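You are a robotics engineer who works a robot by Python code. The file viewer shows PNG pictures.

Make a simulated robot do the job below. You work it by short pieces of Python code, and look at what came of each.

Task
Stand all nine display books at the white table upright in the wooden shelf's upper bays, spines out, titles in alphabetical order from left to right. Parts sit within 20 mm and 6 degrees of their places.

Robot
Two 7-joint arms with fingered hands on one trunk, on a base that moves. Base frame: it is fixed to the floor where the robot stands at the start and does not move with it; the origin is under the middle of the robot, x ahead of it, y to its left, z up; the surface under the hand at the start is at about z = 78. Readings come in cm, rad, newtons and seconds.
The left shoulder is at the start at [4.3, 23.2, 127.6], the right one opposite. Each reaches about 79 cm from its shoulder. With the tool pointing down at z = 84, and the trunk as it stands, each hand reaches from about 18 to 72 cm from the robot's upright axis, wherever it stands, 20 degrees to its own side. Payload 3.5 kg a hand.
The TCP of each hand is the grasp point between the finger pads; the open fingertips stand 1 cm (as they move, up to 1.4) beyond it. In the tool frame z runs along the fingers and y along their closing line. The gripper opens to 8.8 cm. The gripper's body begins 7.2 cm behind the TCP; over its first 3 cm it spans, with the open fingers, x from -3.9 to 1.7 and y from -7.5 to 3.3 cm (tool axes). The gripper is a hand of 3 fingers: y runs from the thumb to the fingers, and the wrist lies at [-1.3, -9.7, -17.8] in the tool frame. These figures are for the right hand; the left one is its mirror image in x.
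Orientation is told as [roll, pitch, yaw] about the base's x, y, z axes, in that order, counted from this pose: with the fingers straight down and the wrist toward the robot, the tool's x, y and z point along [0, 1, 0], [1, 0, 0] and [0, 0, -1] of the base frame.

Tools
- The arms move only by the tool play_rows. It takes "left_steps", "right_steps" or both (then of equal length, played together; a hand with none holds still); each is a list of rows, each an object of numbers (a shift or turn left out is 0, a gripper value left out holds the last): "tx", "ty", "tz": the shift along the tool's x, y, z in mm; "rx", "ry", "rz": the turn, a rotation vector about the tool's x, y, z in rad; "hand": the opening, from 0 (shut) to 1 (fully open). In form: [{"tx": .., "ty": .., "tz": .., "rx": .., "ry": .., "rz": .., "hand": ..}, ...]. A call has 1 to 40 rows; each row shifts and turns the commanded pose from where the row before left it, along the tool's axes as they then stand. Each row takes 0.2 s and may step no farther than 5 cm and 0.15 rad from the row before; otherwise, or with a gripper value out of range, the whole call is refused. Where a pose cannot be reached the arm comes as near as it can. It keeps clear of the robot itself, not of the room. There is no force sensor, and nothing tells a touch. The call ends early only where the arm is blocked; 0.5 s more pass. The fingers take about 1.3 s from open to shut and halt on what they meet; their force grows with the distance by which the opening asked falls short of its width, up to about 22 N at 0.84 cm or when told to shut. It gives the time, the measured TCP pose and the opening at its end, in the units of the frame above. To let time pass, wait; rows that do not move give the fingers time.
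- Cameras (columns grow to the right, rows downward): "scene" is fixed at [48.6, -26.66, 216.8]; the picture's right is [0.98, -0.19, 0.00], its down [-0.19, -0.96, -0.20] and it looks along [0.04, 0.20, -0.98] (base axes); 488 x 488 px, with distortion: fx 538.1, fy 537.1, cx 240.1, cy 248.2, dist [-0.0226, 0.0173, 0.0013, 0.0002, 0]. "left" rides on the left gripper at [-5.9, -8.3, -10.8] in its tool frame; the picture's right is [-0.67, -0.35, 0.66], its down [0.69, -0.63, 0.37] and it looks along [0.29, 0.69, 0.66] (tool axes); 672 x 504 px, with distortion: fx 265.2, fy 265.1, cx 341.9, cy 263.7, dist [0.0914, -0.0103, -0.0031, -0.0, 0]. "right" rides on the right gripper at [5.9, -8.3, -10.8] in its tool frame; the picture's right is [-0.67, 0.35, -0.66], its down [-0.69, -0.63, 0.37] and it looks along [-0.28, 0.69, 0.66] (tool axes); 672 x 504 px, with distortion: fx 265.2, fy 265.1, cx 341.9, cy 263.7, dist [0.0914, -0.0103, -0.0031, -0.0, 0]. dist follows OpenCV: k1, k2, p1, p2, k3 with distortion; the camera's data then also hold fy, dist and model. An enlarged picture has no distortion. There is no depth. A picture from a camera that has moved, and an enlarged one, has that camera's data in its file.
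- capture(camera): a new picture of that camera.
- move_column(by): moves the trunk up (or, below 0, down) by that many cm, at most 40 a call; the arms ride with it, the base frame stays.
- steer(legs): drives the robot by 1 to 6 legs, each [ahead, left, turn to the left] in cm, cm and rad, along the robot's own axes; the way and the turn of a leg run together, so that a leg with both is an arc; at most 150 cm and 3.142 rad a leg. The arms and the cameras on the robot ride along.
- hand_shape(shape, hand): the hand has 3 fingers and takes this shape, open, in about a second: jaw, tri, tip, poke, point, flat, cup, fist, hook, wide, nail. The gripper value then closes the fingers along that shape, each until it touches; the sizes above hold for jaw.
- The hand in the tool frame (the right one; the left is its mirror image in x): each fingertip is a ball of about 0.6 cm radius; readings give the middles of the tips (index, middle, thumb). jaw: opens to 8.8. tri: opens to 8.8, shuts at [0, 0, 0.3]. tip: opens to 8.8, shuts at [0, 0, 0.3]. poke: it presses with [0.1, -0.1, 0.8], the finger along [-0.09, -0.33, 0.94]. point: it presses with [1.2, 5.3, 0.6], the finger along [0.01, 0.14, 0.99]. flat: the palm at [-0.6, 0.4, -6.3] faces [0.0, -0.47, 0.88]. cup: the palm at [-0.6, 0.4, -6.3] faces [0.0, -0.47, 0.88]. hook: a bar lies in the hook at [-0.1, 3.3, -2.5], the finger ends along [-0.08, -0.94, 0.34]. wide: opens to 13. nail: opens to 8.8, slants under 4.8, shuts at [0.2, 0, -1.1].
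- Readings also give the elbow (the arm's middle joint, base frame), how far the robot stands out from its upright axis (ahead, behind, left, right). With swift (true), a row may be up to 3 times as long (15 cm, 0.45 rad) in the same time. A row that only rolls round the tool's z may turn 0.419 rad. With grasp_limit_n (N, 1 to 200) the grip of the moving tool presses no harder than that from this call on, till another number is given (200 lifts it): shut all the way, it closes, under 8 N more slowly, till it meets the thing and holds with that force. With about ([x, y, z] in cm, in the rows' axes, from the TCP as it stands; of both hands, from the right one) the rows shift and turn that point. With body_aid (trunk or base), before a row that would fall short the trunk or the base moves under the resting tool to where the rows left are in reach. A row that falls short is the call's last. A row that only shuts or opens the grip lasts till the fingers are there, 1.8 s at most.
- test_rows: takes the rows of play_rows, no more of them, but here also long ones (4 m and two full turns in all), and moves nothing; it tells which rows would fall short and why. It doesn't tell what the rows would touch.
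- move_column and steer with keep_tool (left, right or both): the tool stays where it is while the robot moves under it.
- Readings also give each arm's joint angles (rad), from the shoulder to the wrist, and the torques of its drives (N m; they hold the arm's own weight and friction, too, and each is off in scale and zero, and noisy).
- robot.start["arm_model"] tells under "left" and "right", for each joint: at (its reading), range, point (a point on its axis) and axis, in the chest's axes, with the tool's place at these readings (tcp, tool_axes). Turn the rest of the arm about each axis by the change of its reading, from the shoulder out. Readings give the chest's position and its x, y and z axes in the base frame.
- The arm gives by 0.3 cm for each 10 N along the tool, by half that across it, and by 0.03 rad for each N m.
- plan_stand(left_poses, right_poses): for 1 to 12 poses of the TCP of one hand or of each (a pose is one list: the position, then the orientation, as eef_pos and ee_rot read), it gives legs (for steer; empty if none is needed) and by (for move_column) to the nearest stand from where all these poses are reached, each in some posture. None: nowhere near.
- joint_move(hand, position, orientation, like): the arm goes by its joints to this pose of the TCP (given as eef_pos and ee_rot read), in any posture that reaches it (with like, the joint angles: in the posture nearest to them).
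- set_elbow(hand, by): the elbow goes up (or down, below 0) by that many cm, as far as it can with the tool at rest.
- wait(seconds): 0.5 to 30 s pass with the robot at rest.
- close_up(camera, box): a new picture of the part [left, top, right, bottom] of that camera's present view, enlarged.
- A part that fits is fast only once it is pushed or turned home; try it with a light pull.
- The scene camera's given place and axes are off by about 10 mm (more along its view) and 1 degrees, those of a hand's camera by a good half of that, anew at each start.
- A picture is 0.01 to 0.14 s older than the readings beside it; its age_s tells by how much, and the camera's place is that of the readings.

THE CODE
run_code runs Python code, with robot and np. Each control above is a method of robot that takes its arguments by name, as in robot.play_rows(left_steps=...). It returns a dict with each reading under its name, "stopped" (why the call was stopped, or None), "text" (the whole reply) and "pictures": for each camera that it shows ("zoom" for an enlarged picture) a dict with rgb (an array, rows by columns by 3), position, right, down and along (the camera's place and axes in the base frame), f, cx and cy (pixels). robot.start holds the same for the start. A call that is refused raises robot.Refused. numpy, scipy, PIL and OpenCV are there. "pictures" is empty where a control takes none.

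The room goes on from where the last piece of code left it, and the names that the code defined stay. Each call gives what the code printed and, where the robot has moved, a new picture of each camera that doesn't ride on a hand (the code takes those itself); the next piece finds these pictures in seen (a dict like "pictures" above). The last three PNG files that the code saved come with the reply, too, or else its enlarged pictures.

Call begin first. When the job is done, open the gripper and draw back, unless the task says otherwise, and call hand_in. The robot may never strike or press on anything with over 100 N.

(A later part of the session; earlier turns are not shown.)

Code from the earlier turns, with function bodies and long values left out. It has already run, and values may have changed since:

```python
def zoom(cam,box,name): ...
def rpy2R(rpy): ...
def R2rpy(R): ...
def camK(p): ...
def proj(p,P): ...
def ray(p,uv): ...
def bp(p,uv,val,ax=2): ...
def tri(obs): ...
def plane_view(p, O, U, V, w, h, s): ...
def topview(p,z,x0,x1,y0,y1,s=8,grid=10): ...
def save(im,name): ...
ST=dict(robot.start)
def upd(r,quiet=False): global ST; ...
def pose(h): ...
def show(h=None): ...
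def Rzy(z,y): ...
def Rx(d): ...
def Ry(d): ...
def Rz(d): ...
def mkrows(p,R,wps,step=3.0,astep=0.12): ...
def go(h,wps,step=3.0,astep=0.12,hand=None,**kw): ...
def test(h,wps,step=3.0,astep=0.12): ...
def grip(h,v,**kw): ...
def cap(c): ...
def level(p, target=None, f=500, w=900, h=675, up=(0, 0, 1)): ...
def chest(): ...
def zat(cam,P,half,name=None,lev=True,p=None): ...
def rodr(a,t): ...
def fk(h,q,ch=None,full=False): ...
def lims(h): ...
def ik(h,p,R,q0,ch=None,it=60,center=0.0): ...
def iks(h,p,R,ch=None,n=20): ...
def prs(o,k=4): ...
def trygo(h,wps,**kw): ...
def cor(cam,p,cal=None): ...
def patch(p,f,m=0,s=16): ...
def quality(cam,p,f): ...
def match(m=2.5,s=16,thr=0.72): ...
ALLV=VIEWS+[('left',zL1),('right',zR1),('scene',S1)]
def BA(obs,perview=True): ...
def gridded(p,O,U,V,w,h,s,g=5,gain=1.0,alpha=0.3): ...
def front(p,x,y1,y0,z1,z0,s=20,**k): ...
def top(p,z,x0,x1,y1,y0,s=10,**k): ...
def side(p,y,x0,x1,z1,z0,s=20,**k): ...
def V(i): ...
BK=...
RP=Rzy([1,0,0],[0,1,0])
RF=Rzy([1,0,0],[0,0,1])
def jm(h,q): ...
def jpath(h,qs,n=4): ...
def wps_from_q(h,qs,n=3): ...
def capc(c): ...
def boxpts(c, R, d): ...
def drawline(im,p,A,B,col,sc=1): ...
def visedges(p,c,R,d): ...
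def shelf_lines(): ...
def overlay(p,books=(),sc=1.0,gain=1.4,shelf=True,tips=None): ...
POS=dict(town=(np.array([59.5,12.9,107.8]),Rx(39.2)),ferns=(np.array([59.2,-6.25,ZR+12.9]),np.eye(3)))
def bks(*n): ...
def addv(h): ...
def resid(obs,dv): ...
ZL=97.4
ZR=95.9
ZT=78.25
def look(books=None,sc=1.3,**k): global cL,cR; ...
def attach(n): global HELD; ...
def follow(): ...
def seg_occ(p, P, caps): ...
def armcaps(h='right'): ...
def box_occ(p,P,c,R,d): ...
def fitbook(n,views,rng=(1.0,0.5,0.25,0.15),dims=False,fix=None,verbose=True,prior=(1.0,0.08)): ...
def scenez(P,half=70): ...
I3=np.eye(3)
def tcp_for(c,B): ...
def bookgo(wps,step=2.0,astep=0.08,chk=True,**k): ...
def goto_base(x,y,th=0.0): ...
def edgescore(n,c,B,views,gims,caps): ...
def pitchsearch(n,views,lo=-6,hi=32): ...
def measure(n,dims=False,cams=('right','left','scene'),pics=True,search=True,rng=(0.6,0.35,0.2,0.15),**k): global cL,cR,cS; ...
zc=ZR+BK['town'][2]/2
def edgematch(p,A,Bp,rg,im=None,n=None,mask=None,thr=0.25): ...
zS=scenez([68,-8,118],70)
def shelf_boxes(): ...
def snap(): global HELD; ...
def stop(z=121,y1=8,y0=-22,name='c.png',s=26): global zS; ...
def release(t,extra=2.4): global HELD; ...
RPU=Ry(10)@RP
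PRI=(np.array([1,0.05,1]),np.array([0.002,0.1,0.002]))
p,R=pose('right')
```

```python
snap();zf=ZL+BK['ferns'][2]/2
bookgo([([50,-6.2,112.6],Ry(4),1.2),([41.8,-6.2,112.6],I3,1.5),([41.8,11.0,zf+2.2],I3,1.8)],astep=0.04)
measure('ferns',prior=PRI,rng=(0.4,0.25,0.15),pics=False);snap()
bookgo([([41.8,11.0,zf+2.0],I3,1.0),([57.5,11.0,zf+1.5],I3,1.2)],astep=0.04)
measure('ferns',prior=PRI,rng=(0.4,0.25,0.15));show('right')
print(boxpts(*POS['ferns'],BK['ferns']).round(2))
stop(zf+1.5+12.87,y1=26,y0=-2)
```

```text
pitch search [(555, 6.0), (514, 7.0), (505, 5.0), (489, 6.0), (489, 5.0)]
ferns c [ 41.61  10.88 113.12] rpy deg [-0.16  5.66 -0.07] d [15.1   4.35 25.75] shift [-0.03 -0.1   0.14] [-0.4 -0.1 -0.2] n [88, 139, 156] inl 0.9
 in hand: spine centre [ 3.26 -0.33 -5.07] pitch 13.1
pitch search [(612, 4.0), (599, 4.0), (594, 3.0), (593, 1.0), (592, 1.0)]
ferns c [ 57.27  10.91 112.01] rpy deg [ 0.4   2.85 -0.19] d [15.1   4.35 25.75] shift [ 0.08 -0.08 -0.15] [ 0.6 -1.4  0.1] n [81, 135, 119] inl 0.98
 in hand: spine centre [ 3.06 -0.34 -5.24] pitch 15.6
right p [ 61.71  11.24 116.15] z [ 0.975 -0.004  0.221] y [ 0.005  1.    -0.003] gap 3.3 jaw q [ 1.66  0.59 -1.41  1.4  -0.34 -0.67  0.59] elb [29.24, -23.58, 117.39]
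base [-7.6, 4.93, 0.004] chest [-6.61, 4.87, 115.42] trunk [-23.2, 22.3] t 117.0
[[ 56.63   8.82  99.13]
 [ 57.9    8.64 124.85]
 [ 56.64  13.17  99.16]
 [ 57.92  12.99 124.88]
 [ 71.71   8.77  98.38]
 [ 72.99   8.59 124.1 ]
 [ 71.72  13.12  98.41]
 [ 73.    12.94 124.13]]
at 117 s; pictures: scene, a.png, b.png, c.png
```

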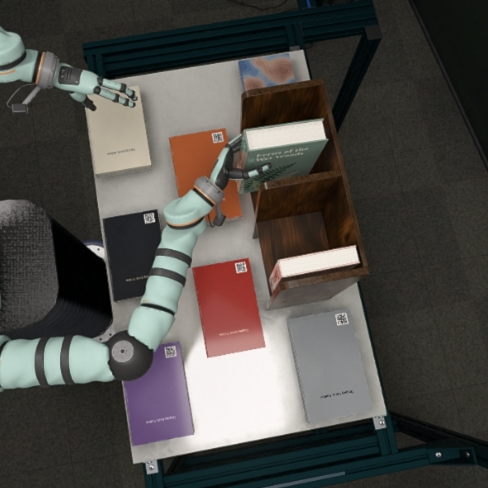

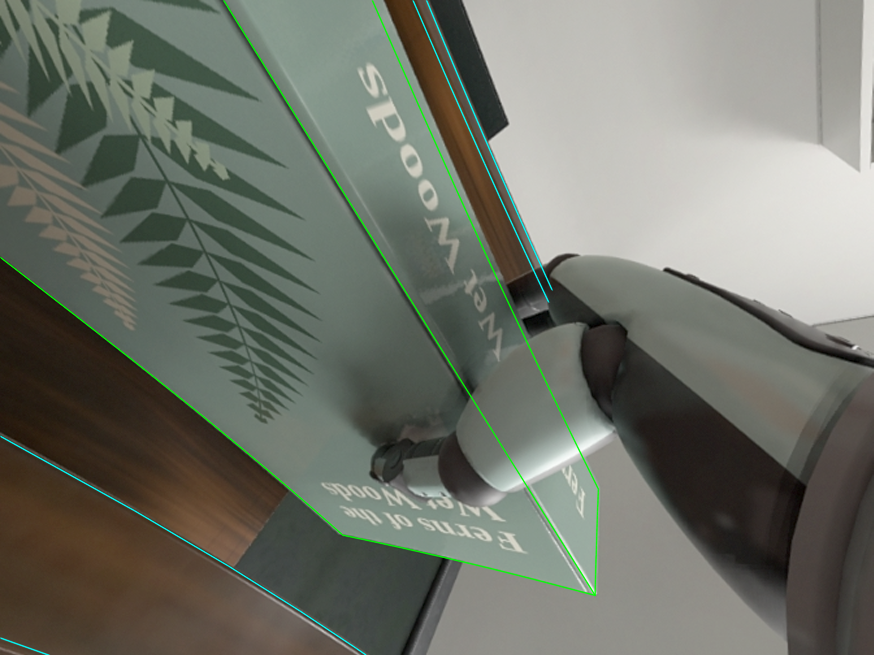

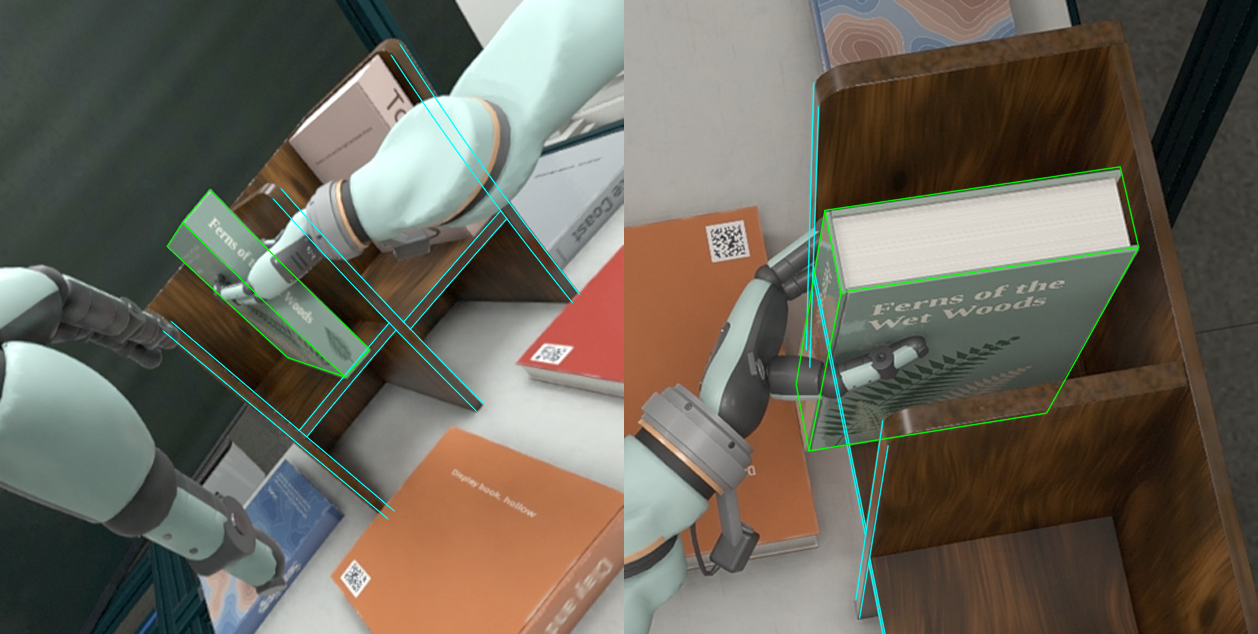

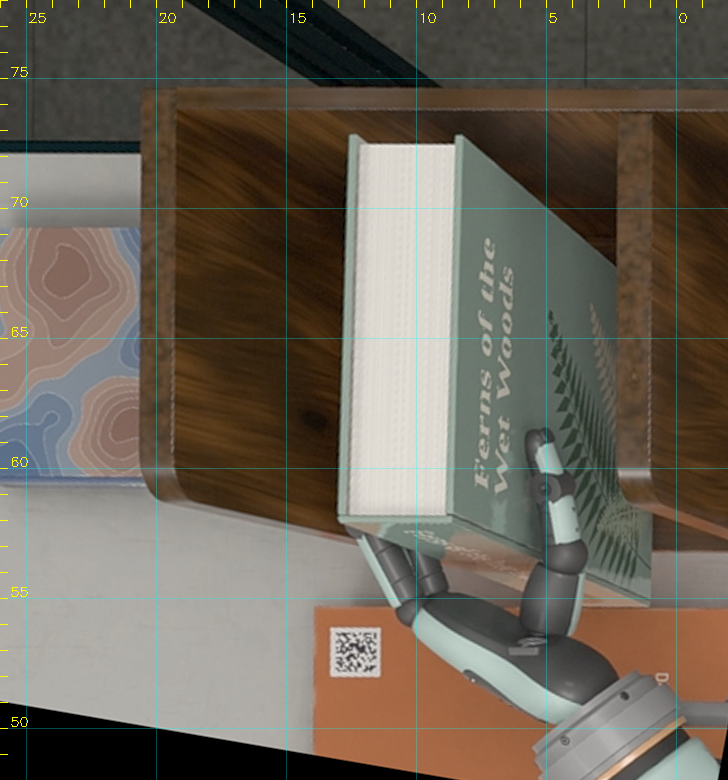

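```python
bookgo([([58.7,11.0,zf+0.7],I3,0.5),([58.9,11.0,zf-0.05],I3,0.25)],astep=0.02)
measure('ferns',prior=PRI,rng=(0.4,0.25,0.15),pics=False);show('right')
print(boxpts(*POS['ferns'],BK['ferns']).round(2))
stop(zf+12.87,y1=26,y0=-2)
```

```text
pitch search [(645, 1.0), (635, 0.0), (634, 1.0), (627, 0.0), (618, 2.0)]
ferns c [ 58.87  11.02 110.39] rpy deg [-0.04 -0.35  0.13] d [15.1   4.35 25.75] shift [ 0.01  0.07 -0.11] [ 0.1 -0.9  0.2] n [80, 163, 115] inl 0.92
 in hand: spine centre [ 3.08 -0.27 -5.31] pitch 15.7
right p [ 63.12  11.33 114.82] z [ 0.961 -0.     0.277] y [ 0.004  1.    -0.012] gap 3.33 jaw q [ 1.61  0.53 -1.4   1.29 -0.53 -0.64  0.68] elb [29.43, -21.78, 115.44]
base [-7.6, 4.93, 0.004] chest [-6.41, 4.81, 115.35] trunk [-23.2, 22.3] t 118.8
[[ 58.95   8.84  97.52]
 [ 58.79   8.86 123.27]
 [ 58.94  13.19  97.52]
 [ 58.78  13.21 123.27]
 [ 74.05   8.87  97.61]
 [ 73.89   8.89 123.36]
 [ 74.04  13.22  97.61]
 [ 73.88  13.24 123.36]]
at 119 s; pictures: scene, c.png
```

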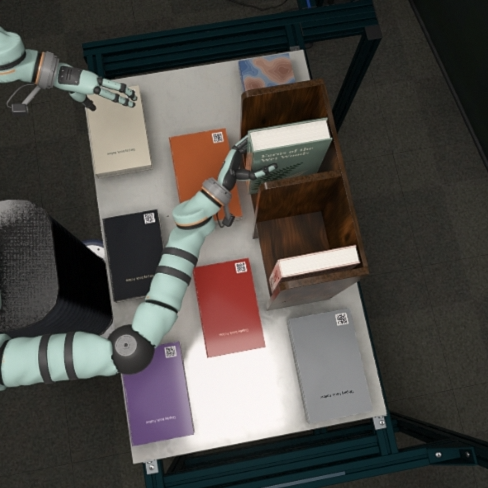

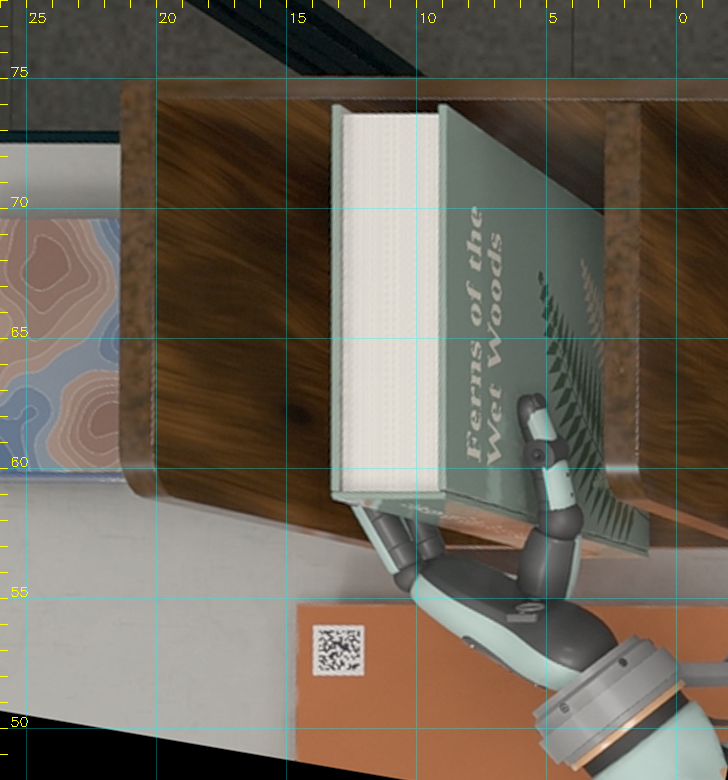

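```python
p,R=pose('right')
go('right',[(p+[0.5,0,-0.15],R,0.3)])
release(4.35,1.8)
p,R=pose('right')
go('right',[([53,p[1],p[2]],R,1.5)])
POS['ferns']=(np.array([59.45,11.02,zf]),I3)
RN=Rz(-40)@Ry(10)@RP
go('right',[([52,2,108],RP),([53,-6.5,101],RN)],step=3,hand=0.0)
grip('right',0.0)
trygo('right',[([66,-8.5,100],RN,1.5),([66,-9.8,100],RN,0.6)])
show('right');look(bks());stop(120,y1=24,y0=-20,s=22)
```

```text
right p [65.95 -9.79 99.99] z [ 0.756 -0.63  -0.176] y [ 0.64   0.768 -0.   ] gap 0.03 jaw q [ 1.41  0.65 -1.37  1.31  0.22 -1.15  0.6 ] elb [27.87, -27.37, 111.29]
base [-7.6, 4.94, 0.004] chest [-6.67, 4.82, 115.64] trunk [-23.2, 22.3] t 130.7
at 132 s; pictures: scene, a.png, b.png, c.png
```

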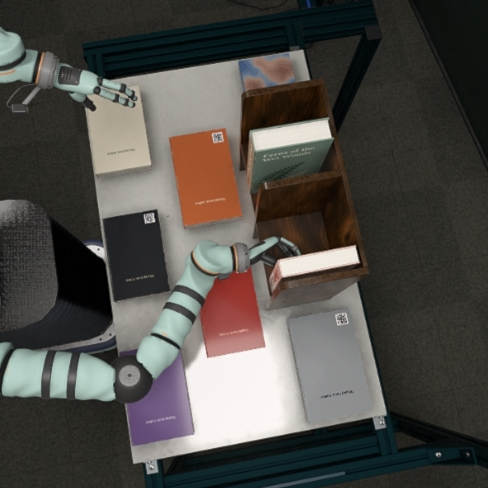

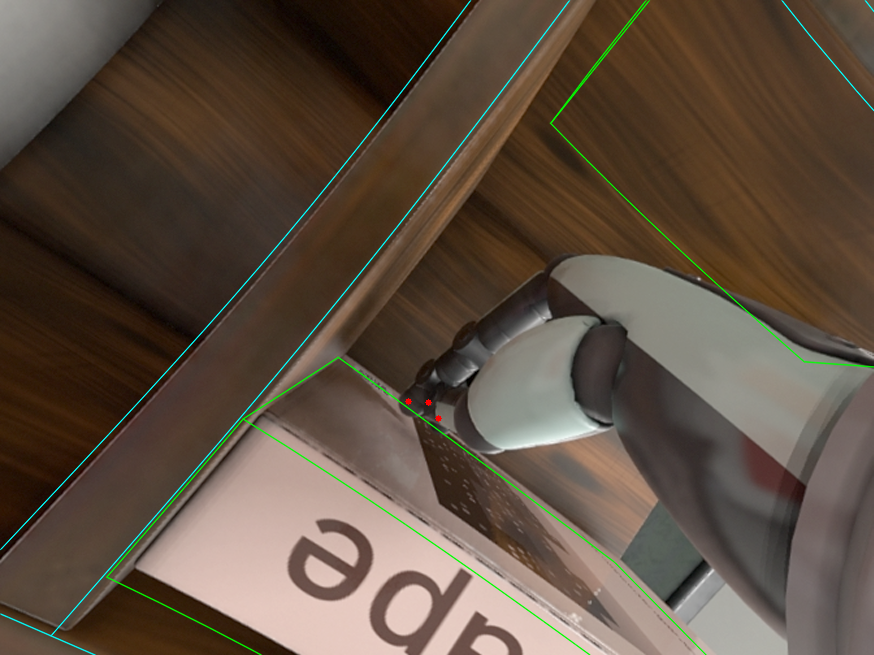

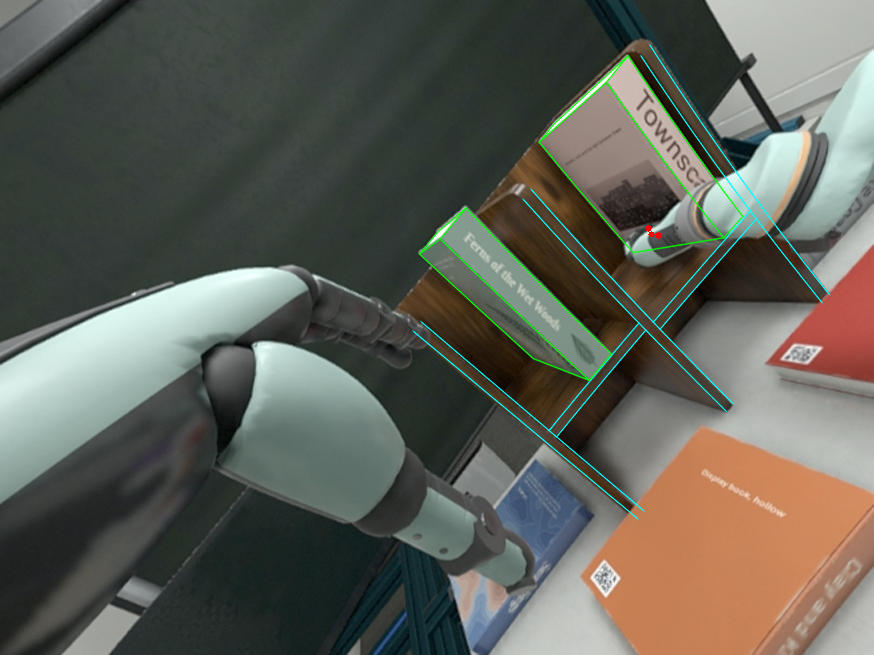

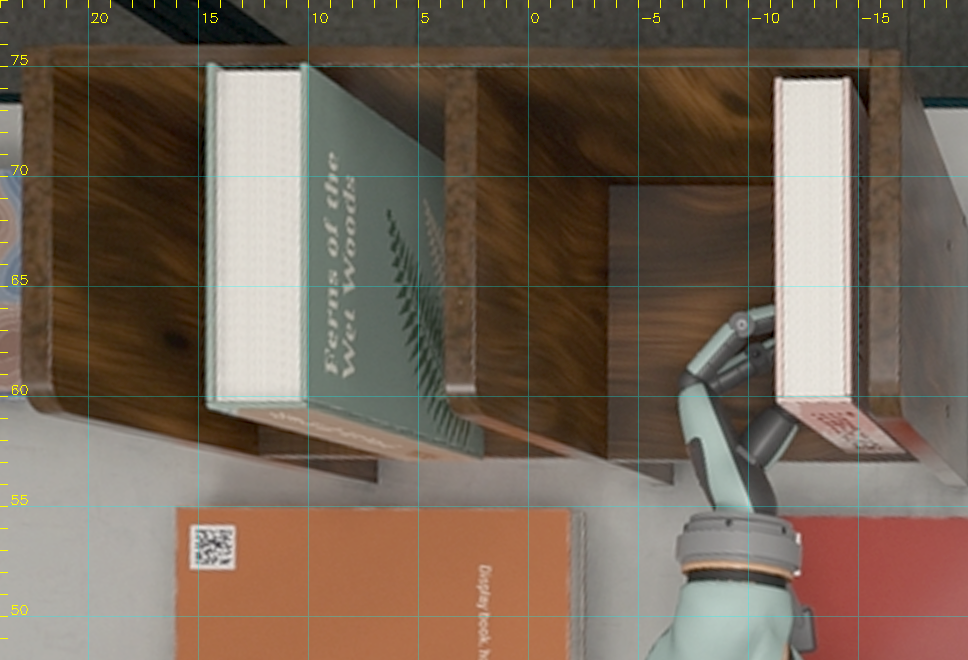

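```python
go('right',[([66,-10.9,100],RN,0.2)])
show('right');stop(120,y1=8,y0=-20,s=30)
```

```text
right p [ 65.92 -10.72 100.04] z [ 0.75  -0.637 -0.176] y [ 0.647  0.762 -0.003] gap 0.03 jaw q [ 1.41  0.67 -1.37  1.32  0.22 -1.15  0.59] elb [27.41, -28.29, 111.02]
base [-7.6, 4.94, 0.004] chest [-6.67, 4.83, 115.64] trunk [-23.2, 22.3] t 135.7
at 136 s; pictures: scene, c.png
```

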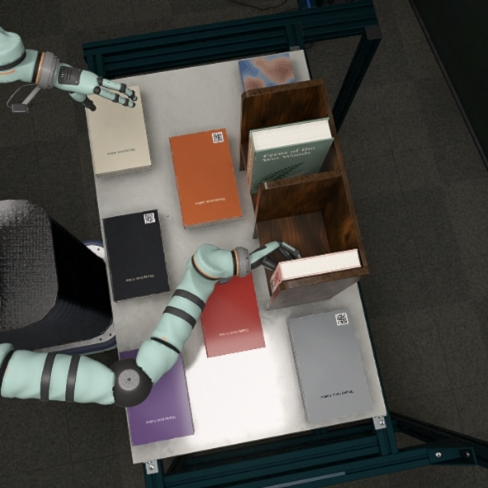

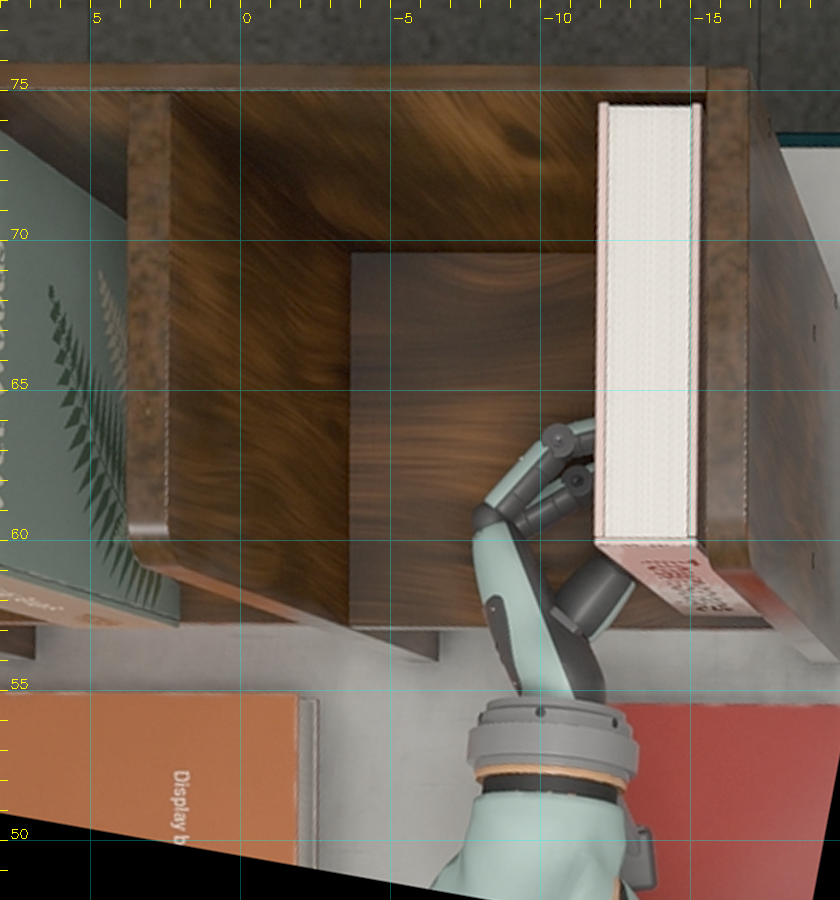

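```python
go('right',[([66,-11.0,100],RN,0.15),([65.5,-8.5,100.3],RN,1.0),([52,-6.5,102],RN,2.5),([44,-12,108],Ry(20)@RP,3)])
POS['town']=(np.array([59.8,-13.8,zc]),I3)
BF=Rx(90)
for n,(x,y) in dict(purple=(21.9,-31.7),black=(21.9,3.0),cream=(21.8,38.0),orange=(42.0,20.6),red=(42.1,-14.4),grey=(63.4,-33.0),blue=(64.3,39.3)).items():
    POS[n]=(np.array([x,y,ZT+BK[n][1]/2]),BF)
goto_base(-22,-10)
go('right',[([22,-26,108],Ry(20)@RP,3)])
show()
```

```text
left p [ 19.62   9.75 120.01] z [ 0.445 -0.147 -0.883] y [ 0.841 -0.27   0.469] gap 8.76 jaw q [ 0.36  2.19  0.28  2.43 -2.02  0.75 -2.11] elb [-15.23, 37.71, 133.57]
right p [ 24.24 -26.34 107.86] z [ 0.939  0.001 -0.345] y [-0.002  1.    -0.002] gap 0.03 jaw q [ 0.8   1.45 -0.62  2.51  0.71 -0.73 -0.07] elb [-4.38, -61.9, 114.55]
base [-22.08, -9.87, 0.0] chest [-21.09, -10.05, 115.66] trunk [-23.2, 22.2] t 143.2
at 143 s; pictures: scene
```

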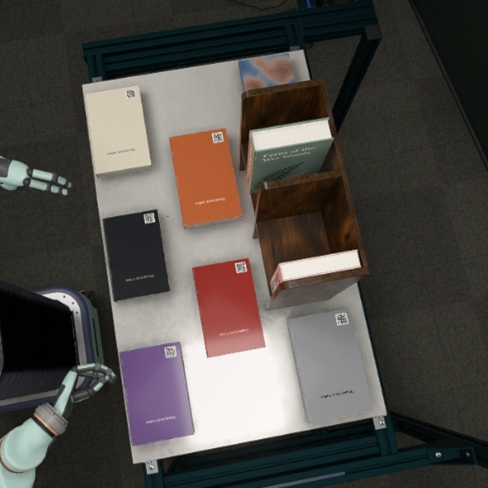

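```python
_ac=armcaps
def armcaps(h='right'): return []
for n in ['purple','black','cream','orange','red','grey','blue']:
    vs=[(ALLV[i][0],V(i)) for i in range(0,13)]+[('scene',V(15))]
    fitbook(n,vs,dims=True,rng=(0.7,0.4,0.25),prior=(1.0,np.array([0.001,0.001,0.03])))
    print('   bottom z',round(POS[n][0][2]-BK[n][1]/2,2))
armcaps=_ac
save(overlay(V(15),bks(),2.0,shelf=False),'a.png')
```

```text
purple c [ 22.08 -31.74  79.58] rpy deg [90.04  0.03 -0.18] d [14.01  3.47 22.54] shift [ 0.18 -0.04 -0.32] [ 0.   0.  -0.2] n [70, 115, 95, 64, 0, 87, 0, 54, 3, 0, 0, 0, 62, 118] inl 0.69
   bottom z 77.85
black c [21.44  3.23 79.63] rpy deg [90.06 -0.15 -0.33] d [14.33  3.11 21.88] shift [-0.46  0.23 -0.12] [ 0.1 -0.1 -0.3] n [147, 141, 148, 148, 0, 0, 0, 100, 96, 0, 0, 69, 68, 171] inl 0.82
   bottom z 78.08
cream c [21.37 38.12 80.03] rpy deg [90.19 -0.04 -0.21] d [14.94  3.42 23.43] shift [-0.43  0.12  0.03] [ 0.2 -0.  -0.2] n [113, 43, 72, 60, 120, 0, 114, 59, 92, 0, 0, 62, 0, 184] inl 0.87
   bottom z 78.32
orange c [42.07 20.61 80.03] rpy deg [90.37 -0.34 -0.14] d [15.44  3.86 24.89] shift [ 0.07  0.01 -0.17] [ 0.4 -0.3 -0.1] n [167, 193, 143, 151, 77, 0, 70, 195, 167, 125, 81, 152, 85, 152] inl 0.86
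   bottom z 78.1
red c [ 42.12 -14.35  79.81] rpy deg [90.1  -0.09 -0.26] d [14.72  3.21 22.86] shift [ 0.02  0.05 -0.06] [ 0.1 -0.1 -0.3] n [183, 156, 180, 119, 0, 94, 0, 183, 183, 51, 125, 88, 132, 144] inl 0.8
   bottom z 78.21
grey c [ 63.51 -33.09  80.07] rpy deg [90.03  0.08 -0.01] d [16.39  3.95 25.7 ] shift [ 0.11 -0.09 -0.18] [ 0.   0.1 -0. ] n [148, 124, 77, 104, 0, 168, 0, 56, 123, 50, 125, 0, 14, 137] inl 0.74
   bottom z 78.09
blue c [64.81 39.63 79.62] rpy deg [90.41 -0.18 -0.  ] d [14.24  3.1  26.56] shift [ 0.51  0.33 -0.08] [ 0.4 -0.2 -0. ] n [122, 107, 77, 13, 169, 0, 169, 122, 135, 139, 92, 21, 0, 65] inl 0.74
   bottom z 78.07
at 143 s; pictures: a.png
```

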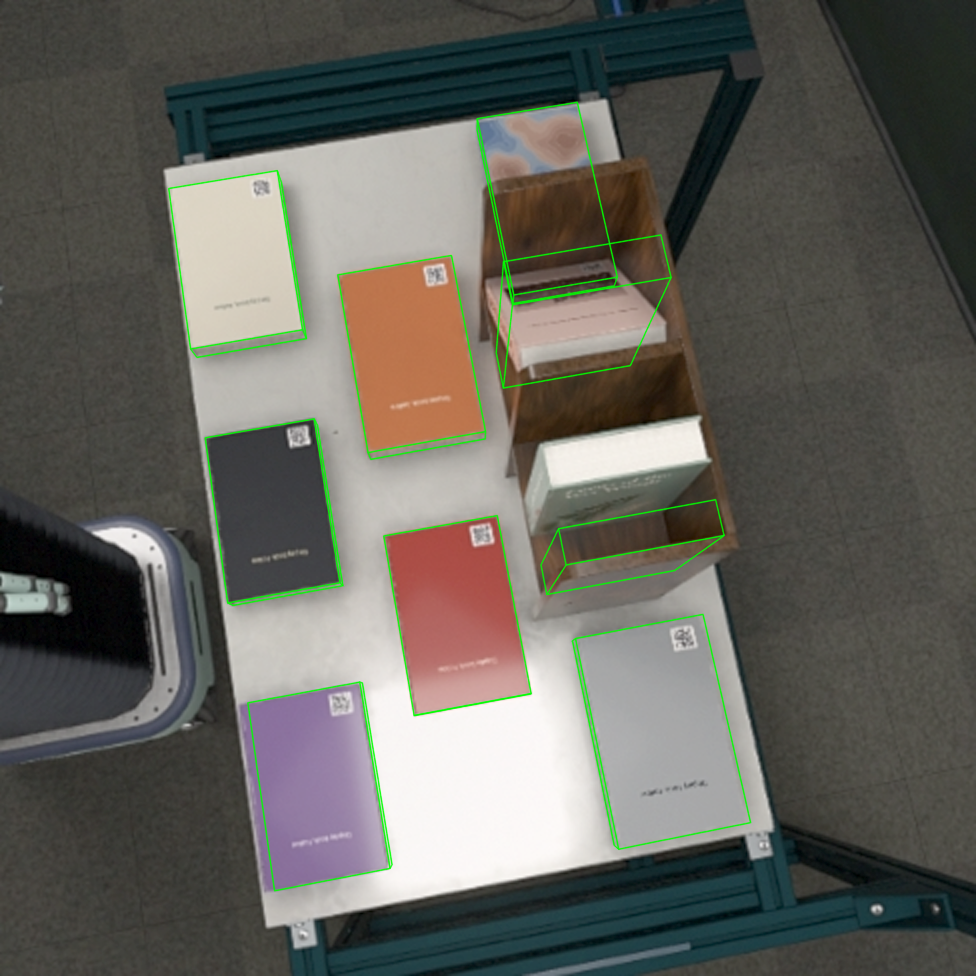

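```python
ZT=78.2
def armcaps(h='right'): return []
BK['purple']=[15.0,3.33,22.4];POS['purple']=(np.array([21.05,-31.75,ZT+1.66]),BF)
fitbook('purple',[(ALLV[i][0],V(i)) for i in range(0,13)]+[('scene',V(15))],dims=True,rng=(0.4,0.25),prior=(1.0,np.array([0.001,0.001,0.03])))
armcaps=_ac
RD=Ry(70)@RP
print(trygo('right',[([29,-28,102],Ry(40)@RP),([31,-31.75,88],RD)],step=3,hand=1.0))
show('right');print(ST['right_fingertips'])
def ttop(P,z,half=20,name='c.png',s=18):
    global zS
    zS=scenez([P[0],P[1],z],int(half*4.6));im=top(zS,z,P[0]-half,P[0]+half,P[1]+half,P[1]-half,s,gain=1.0)
    if name: save(im,name)
    return im
ttop([28,-28],ZT)
look(bks('purple'),shelf=False)
```

```text
purple c [ 20.94 -31.68  79.6 ] rpy deg [90.09  0.05 -0.52] d [14.93  3.59 22.52] shift [-0.11  0.07 -0.26] [ 0.1  0.  -0.5] n [68, 132, 106, 75, 0, 118, 0, 56, 3, 0, 0, 0, 82, 153] inl 0.67
True
right p [ 31.02 -31.75  87.94] z [ 0.345  0.004 -0.939] y [-0.001  1.     0.004] gap 8.53 jaw q [ 1.07  1.2  -1.1   1.69  2.07 -0.85 -0.98] elb [2.87, -57.66, 111.62]
base [-22.07, -9.87, 0.0] chest [-20.95, -10.19, 115.48] trunk [-23.2, 22.2] t 145.3
[[0.41, 5.01, 0.16], [-0.91, 5.03, 0.29], [0.02, -5.06, 0.13]]
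at 145 s; pictures: scene, c.png, a.png, b.png
```

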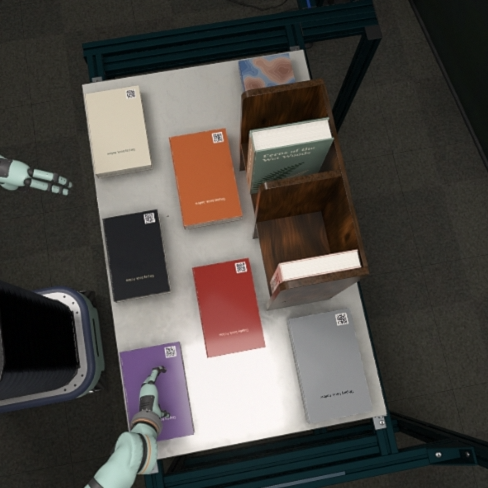

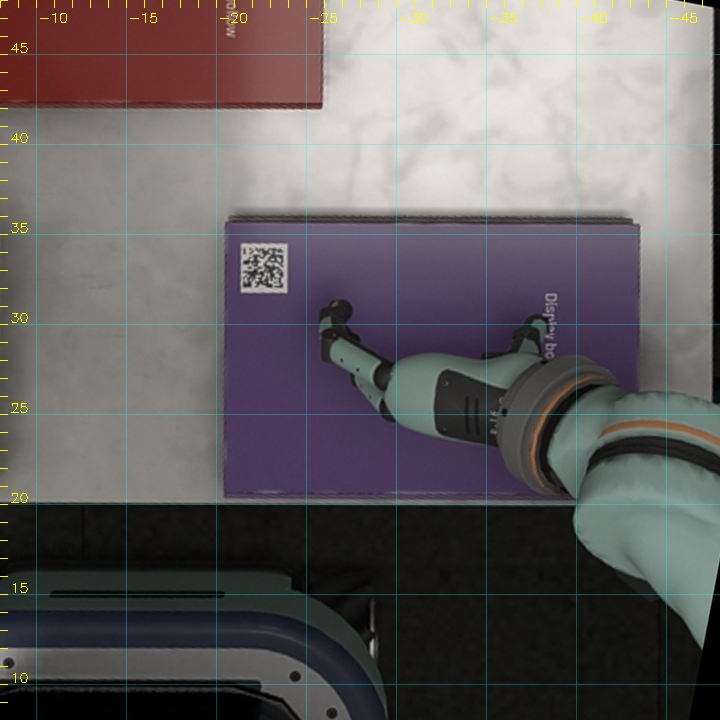

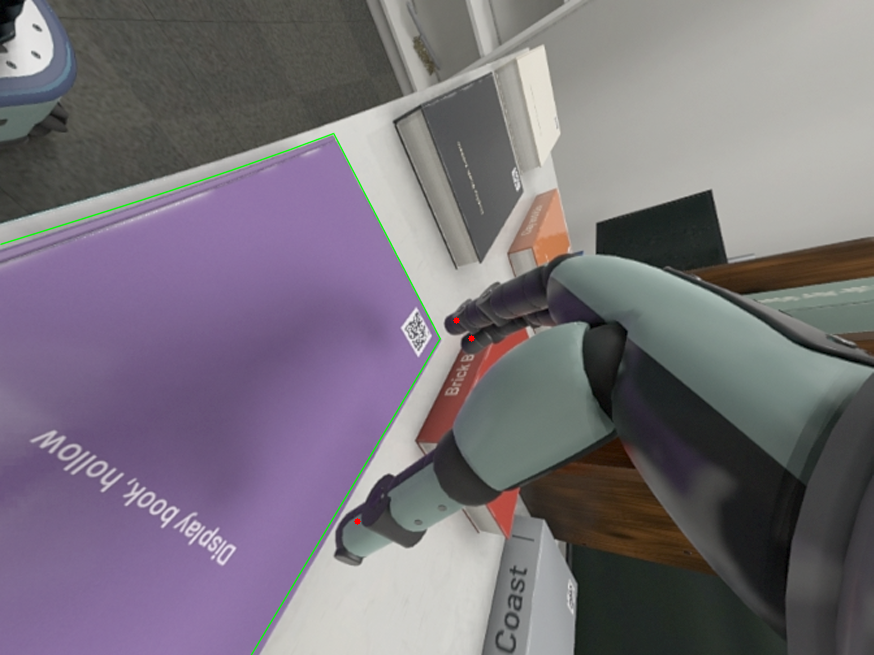

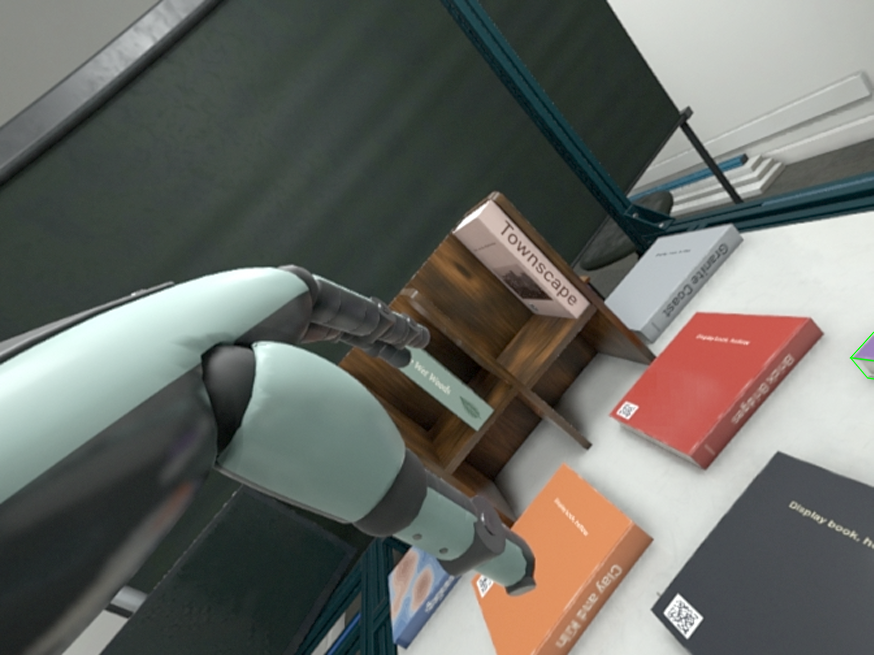

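```python
BK['purple']=[14.9,3.35,22.4];POS['purple']=(np.array([21.1,-31.7,ZT+1.68]),BF)
zt=81.55
go('right',[([31,-31.75,zt+1.6],RD,1.5)])
for dz in (1.0,0.7,0.45):
    go('right',[([31,-31.75,zt+dz],RD,0.3)]);print(dz,ST['right_eef_pos'],ST['right_fingertips'],ST['right_joint torques'])
p,R=pose('right')
go('right',[(p+[-3,0,0],R,0.6)]);print(ST['right_eef_pos'],ST['right_fingertips'],ST['right_joint torques'])
ttop([28,-28],zt)
```

```text
1.0 [30.96, -31.81, 82.55] [[0.41, 5.01, 0.16], [-0.91, 5.03, 0.29], [0.02, -5.06, 0.13]] [13.75, 5.1, 7.76, 1.02, 0.07, 0.17, 0.01]
0.7 [30.96, -31.87, 82.4] [[0.41, 5.01, 0.16], [-0.91, 5.03, 0.29], [0.02, -5.06, 0.13]] [12.68, 5.11, 7.54, 0.9, 0.06, 0.23, -0.03]
0.45 [30.91, -31.69, 82.14] [[0.36, 5.06, 0.18], [-0.91, 5.03, 0.29], [-0.04, -5.09, 0.12]] [11.15, 3.73, 5.09, 0.59, -0.32, -0.08, -0.16]
[28.09, -31.48, 82.41] [[0.41, 4.53, 0.36], [-0.91, 5.03, 0.29], [0.0, -5.04, 0.09]] [6.14, 5.56, 1.36, 0.16, -0.68, -1.31, -0.32]
at 150 s; pictures: scene, c.png
```

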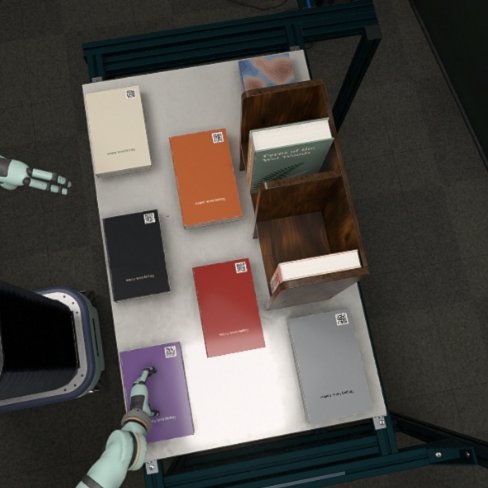

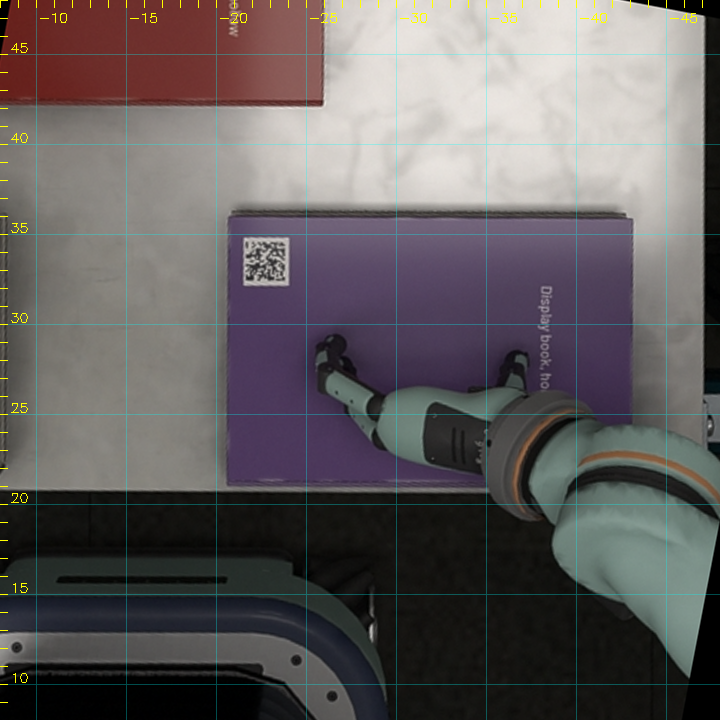

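```python
p,R=pose('right')
go('right',[(p+[0,0,2.5],R,1.0)])
RH=Rz(-2.6)@Ry(85)@RP
print(trygo('right',[([38.6,-31.7,85],RH,2.5),([38.6,-31.7,79.9],RH,1.0)]))
show('right');print(ST['right_fingertips'],ST['right_joint torques'])
go('right',[([34,-31.7,79.9],RH,0.7)]);print(ST['right_eef_pos'],ST['right_fingertips'],ST['right_joint torques'])
ttop([28,-28],zt)
POS['purple']=(np.array([21.1-3.2,-31.7,ZT+1.68]),BF)
cR=capc('right');save(overlay(cR,bks('purple'),1.3,shelf=False,tips='right'),'a.png')
```

```text
True
right p [ 38.6  -31.58  79.8 ] z [ 0.092 -0.001 -0.996] y [0.045 0.999 0.003] gap 7.9 jaw q [ 1.17  0.72 -1.1   0.8   2.38 -1.28 -1.17] elb [10.53, -46.14, 106.2]
base [-22.07, -9.87, 0.0] chest [-20.88, -10.11, 115.55] trunk [-23.2, 22.2] t 156.6
[[0.49, 4.92, 0.2], [-0.91, 5.03, 0.29], [0.0, -5.04, 0.09]] [16.8, 4.38, 5.46, 0.86, 0.34, 0.05, -0.07]
[33.92, -31.71, 80.0] [[0.49, 4.92, 0.2], [-0.91, 5.03, 0.29], [0.0, -5.04, 0.09]] [15.4, 4.19, 7.22, 0.67, 0.38, -0.05, -0.09]
at 159 s; pictures: scene, c.png, a.png
```

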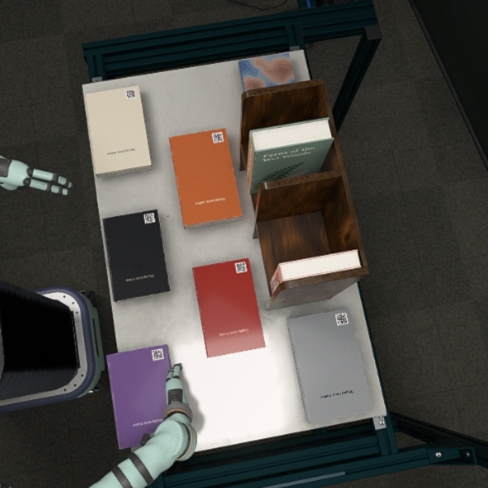

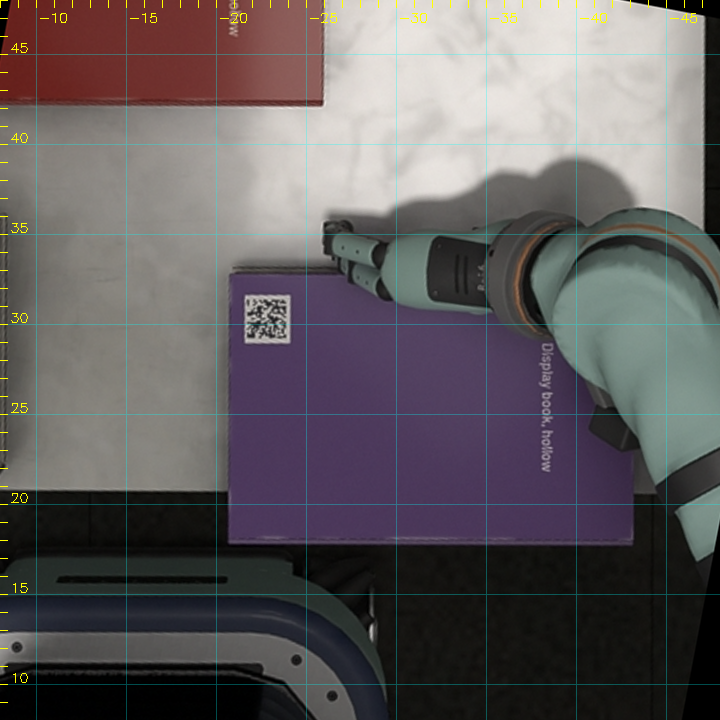

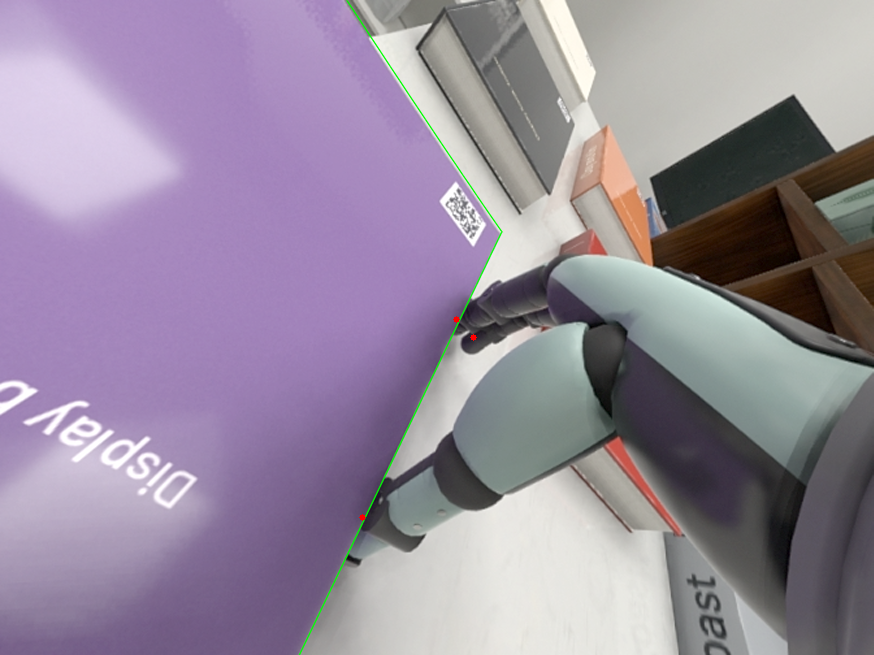

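```python
go('right',[([30.3,-31.7,79.95],RH,0.6)])
p,R=pose('right')
go('right',[(p+[0.8,0,0],R,0.8),(p+[1.2,0,8],R,2.0)])
POS['purple']=(np.array([14.2,-31.8,ZT+1.68]),BF)
ttop([22,-30],zt,16,s=22)
goto_base(-36,-12)
show()
print(test('right',[([12,-34,95],Ry(30)@RP),([12,-35,92],Rx(45)@RP),([8,-36,88],RF)]))
```

```text
left p [  5.63   7.54 120.07] z [ 0.444 -0.15  -0.883] y [ 0.841 -0.271  0.469] gap 8.76 jaw q [ 0.36  2.19  0.28  2.43 -2.03  0.75 -2.1 ] elb [-29.29, 35.78, 133.76]
right p [ 17.5  -33.93  87.96] z [ 0.092 -0.003 -0.996] y [0.046 0.999 0.001] gap 7.84 jaw q [ 1.18  1.1  -1.16  1.46  2.32 -1.13 -0.87] elb [-7.92, -57.25, 111.77]
base [-36.49, -12.49, -0.001] chest [-35.12, -12.4, 115.61] trunk [-23.3, 22.2] t 167.2
every row is in reach
right fingertips at the last pose, as now bent (base frame): [[8.2, -35.4, 92.8], [8.3, -36.8, 92.9], [8.1, -35.9, 82.9]]
at 167 s; pictures: scene, c.png
```

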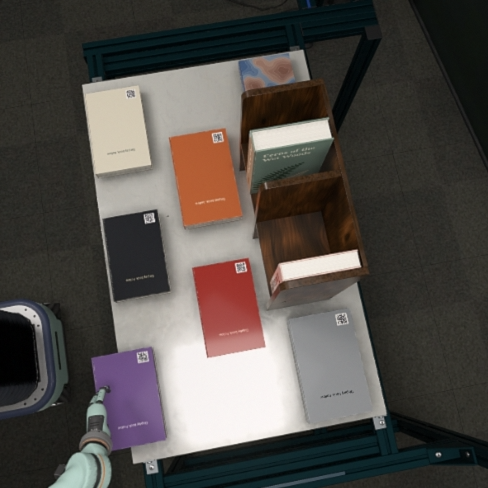

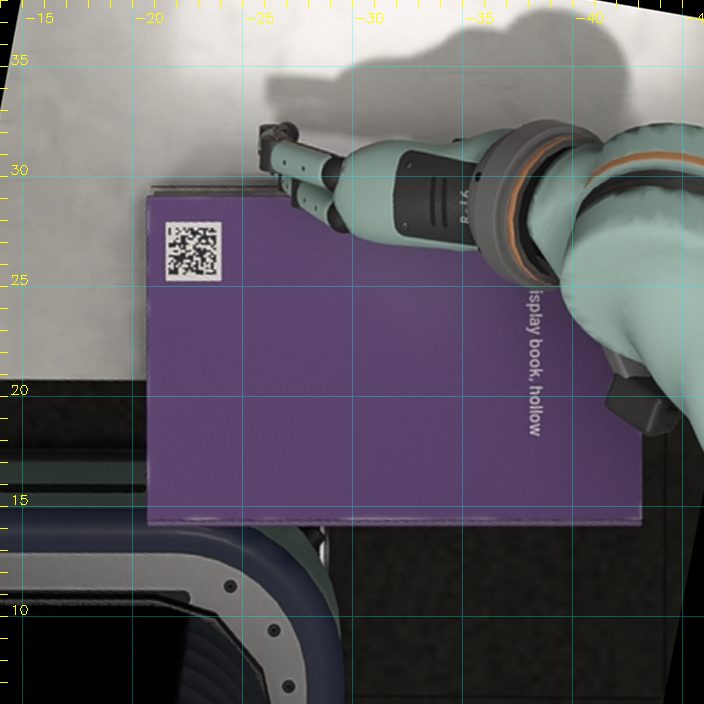

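```python
BK['purple']=[14.95,3.35,22.5];POS['purple']=(np.array([14.1,-31.9,ZT+1.68]),BF)
go('right',[([12,-34,95],Ry(30)@RP),([12,-35,92],Rx(45)@RP),([8,-36,88],RF)],step=3,hand=0.8)
upd(robot.move_column(by=-8))
show()
print(trygo('right',[([10,-36,79.9],RF)],step=2))
print(test('right',[([18.4,-36,79.9],RF),([18.4,-36,92],RF)]))
show('right');print(ST['right_fingertips'])
look(bks('purple'),shelf=False)
```

```text
left p [  5.53   7.58 112.18] z [ 0.447 -0.149 -0.882] y [ 0.84  -0.27   0.472] gap 8.76 jaw q [ 0.92  1.94  0.07  2.52 -2.04  1.15 -2.34] elb [-23.5, 38.98, 118.54]
right p [  8.02 -35.89  80.12] z [ 1.     0.003 -0.002] y [0.002 0.007 1.   ] gap 6.73 jaw q [-0.16  0.18 -0.17  1.84  0.04  0.95 -0.47] elb [-37.43, -41.53, 78.04]
base [-36.46, -12.48, -0.001] chest [-31.78, -12.22, 107.07] trunk [-15.3, 30.2] t 175.8
True
every row is in reach
right fingertips at the last pose, as now bent (base frame): [[18.7, -35.5, 96.2], [18.7, -36.9, 96.3], [18.6, -36.0, 87.9]]
right p [  9.95 -36.09  79.6 ] z [1.    0.002 0.   ] y [-0.    -0.004  1.   ] gap 6.73 jaw q [-0.09  0.22 -0.18  1.78  0.11  0.96 -0.52] elb [-35.35, -42.21, 77.72]
base [-36.47, -12.49, -0.001] chest [-31.78, -12.22, 107.1] trunk [-15.3, 30.2] t 177.2
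[[0.57, 4.15, 0.34], [-0.96, 4.21, 0.33], [0.09, -4.14, 0.2]]
at 177 s; pictures: scene, a.png, b.png
```

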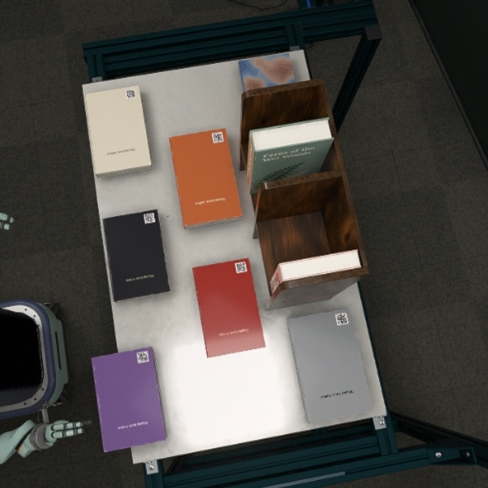

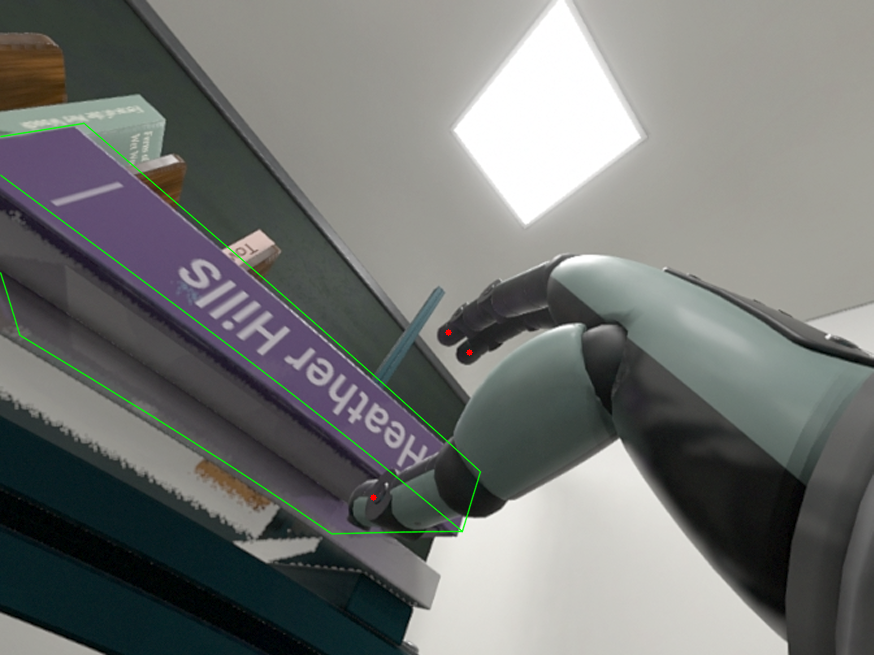

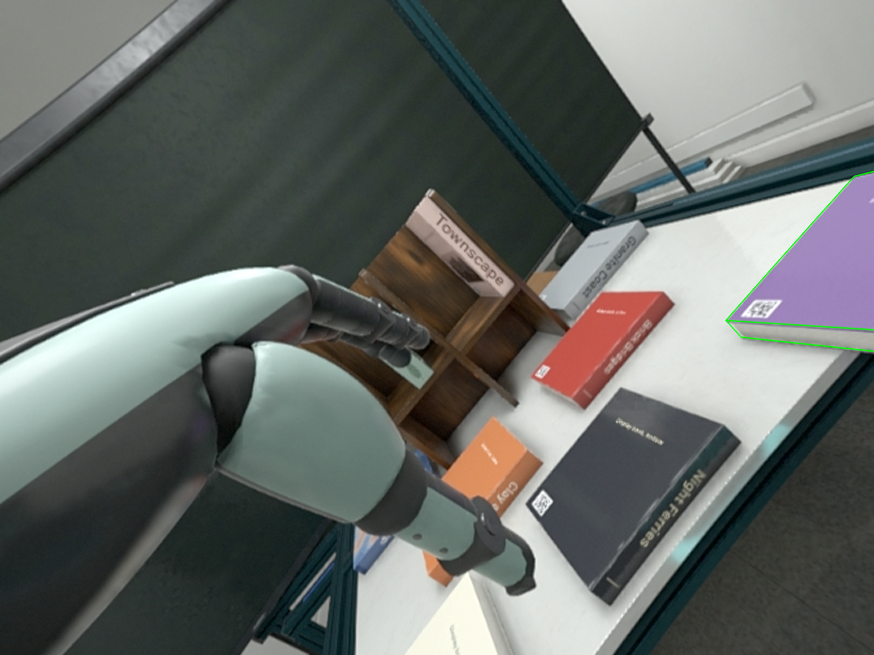

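```python
save(front(cR,14.1,-18,-46,84,74,30),'c.png')
go('right',[([13,-36,79.8],RF,1.5),([18.35,-36,79.8],RF,0.9)])
show('right')
grip('right',0.0);print(ST['right_finger_gap'],ST['right_fingertips']);show('right')
attach('purple');snap()
p,R=pose('right')
go('right',[(p+[-0.3,0,1.5],R,0.5),(p+[-1,0,6],R,1.2)])
measure('purple',search=False,rng=(0.8,0.5,0.3,0.15));print(ST['right_finger_gap'],ST['right_fingertips']);show('right')
```

```text
right p [ 18.28 -36.01  79.89] z [ 1. -0.  0.] y [-0.    -0.004  1.   ] gap 6.73 jaw q [ 0.16  0.2  -0.13  1.57  0.15  0.91 -0.49] elb [-27.27, -41.58, 76.64]
base [-36.47, -12.49, -0.001] chest [-31.75, -12.22, 107.1] trunk [-15.3, 30.2] t 179.6
3.15 [[0.5, 1.98, 0.26], [-0.96, 2.01, 0.32], [0.0, -2.27, 0.25]]
right p [ 18.27 -36.01  79.89] z [ 1.    -0.002 -0.   ] y [ 0.    -0.004  1.   ] gap 3.15 jaw q [ 0.16  0.2  -0.13  1.57  0.15  0.91 -0.49] elb [-27.27, -41.58, 76.64]
base [-36.47, -12.49, -0.001] chest [-31.76, -12.21, 107.1] trunk [-15.3, 30.2] t 181.5
purple c [ 13.32 -31.84  85.4 ] rpy deg [89.36  1.24 -0.61] d [14.95  3.35 22.5 ] shift [-0.01 -0.01 -0.28] [-0.6  1.2 -0.8] n [91, 76, 146] inl 0.89
 in hand: spine centre [ 4.1  -0.5  -4.18] pitch -0.7
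2.6 [[0.36, 1.88, 0.25], [-0.96, 1.97, 0.38], [0.1, -2.24, 0.16]]
right p [ 17.51 -35.93  85.89] z [ 1.     0.001 -0.001] y [ 0.001 -0.     1.   ] gap 2.6 jaw q [ 0.11  0.18 -0.09  1.83  0.24  0.66 -0.48] elb [-29.15, -41.32, 76.16]
base [-36.47, -12.49, -0.001] chest [-31.8, -12.08, 106.97] trunk [-15.3, 30.2] t 184.4
at 184 s; pictures: scene, c.png, a.png, b.png
```

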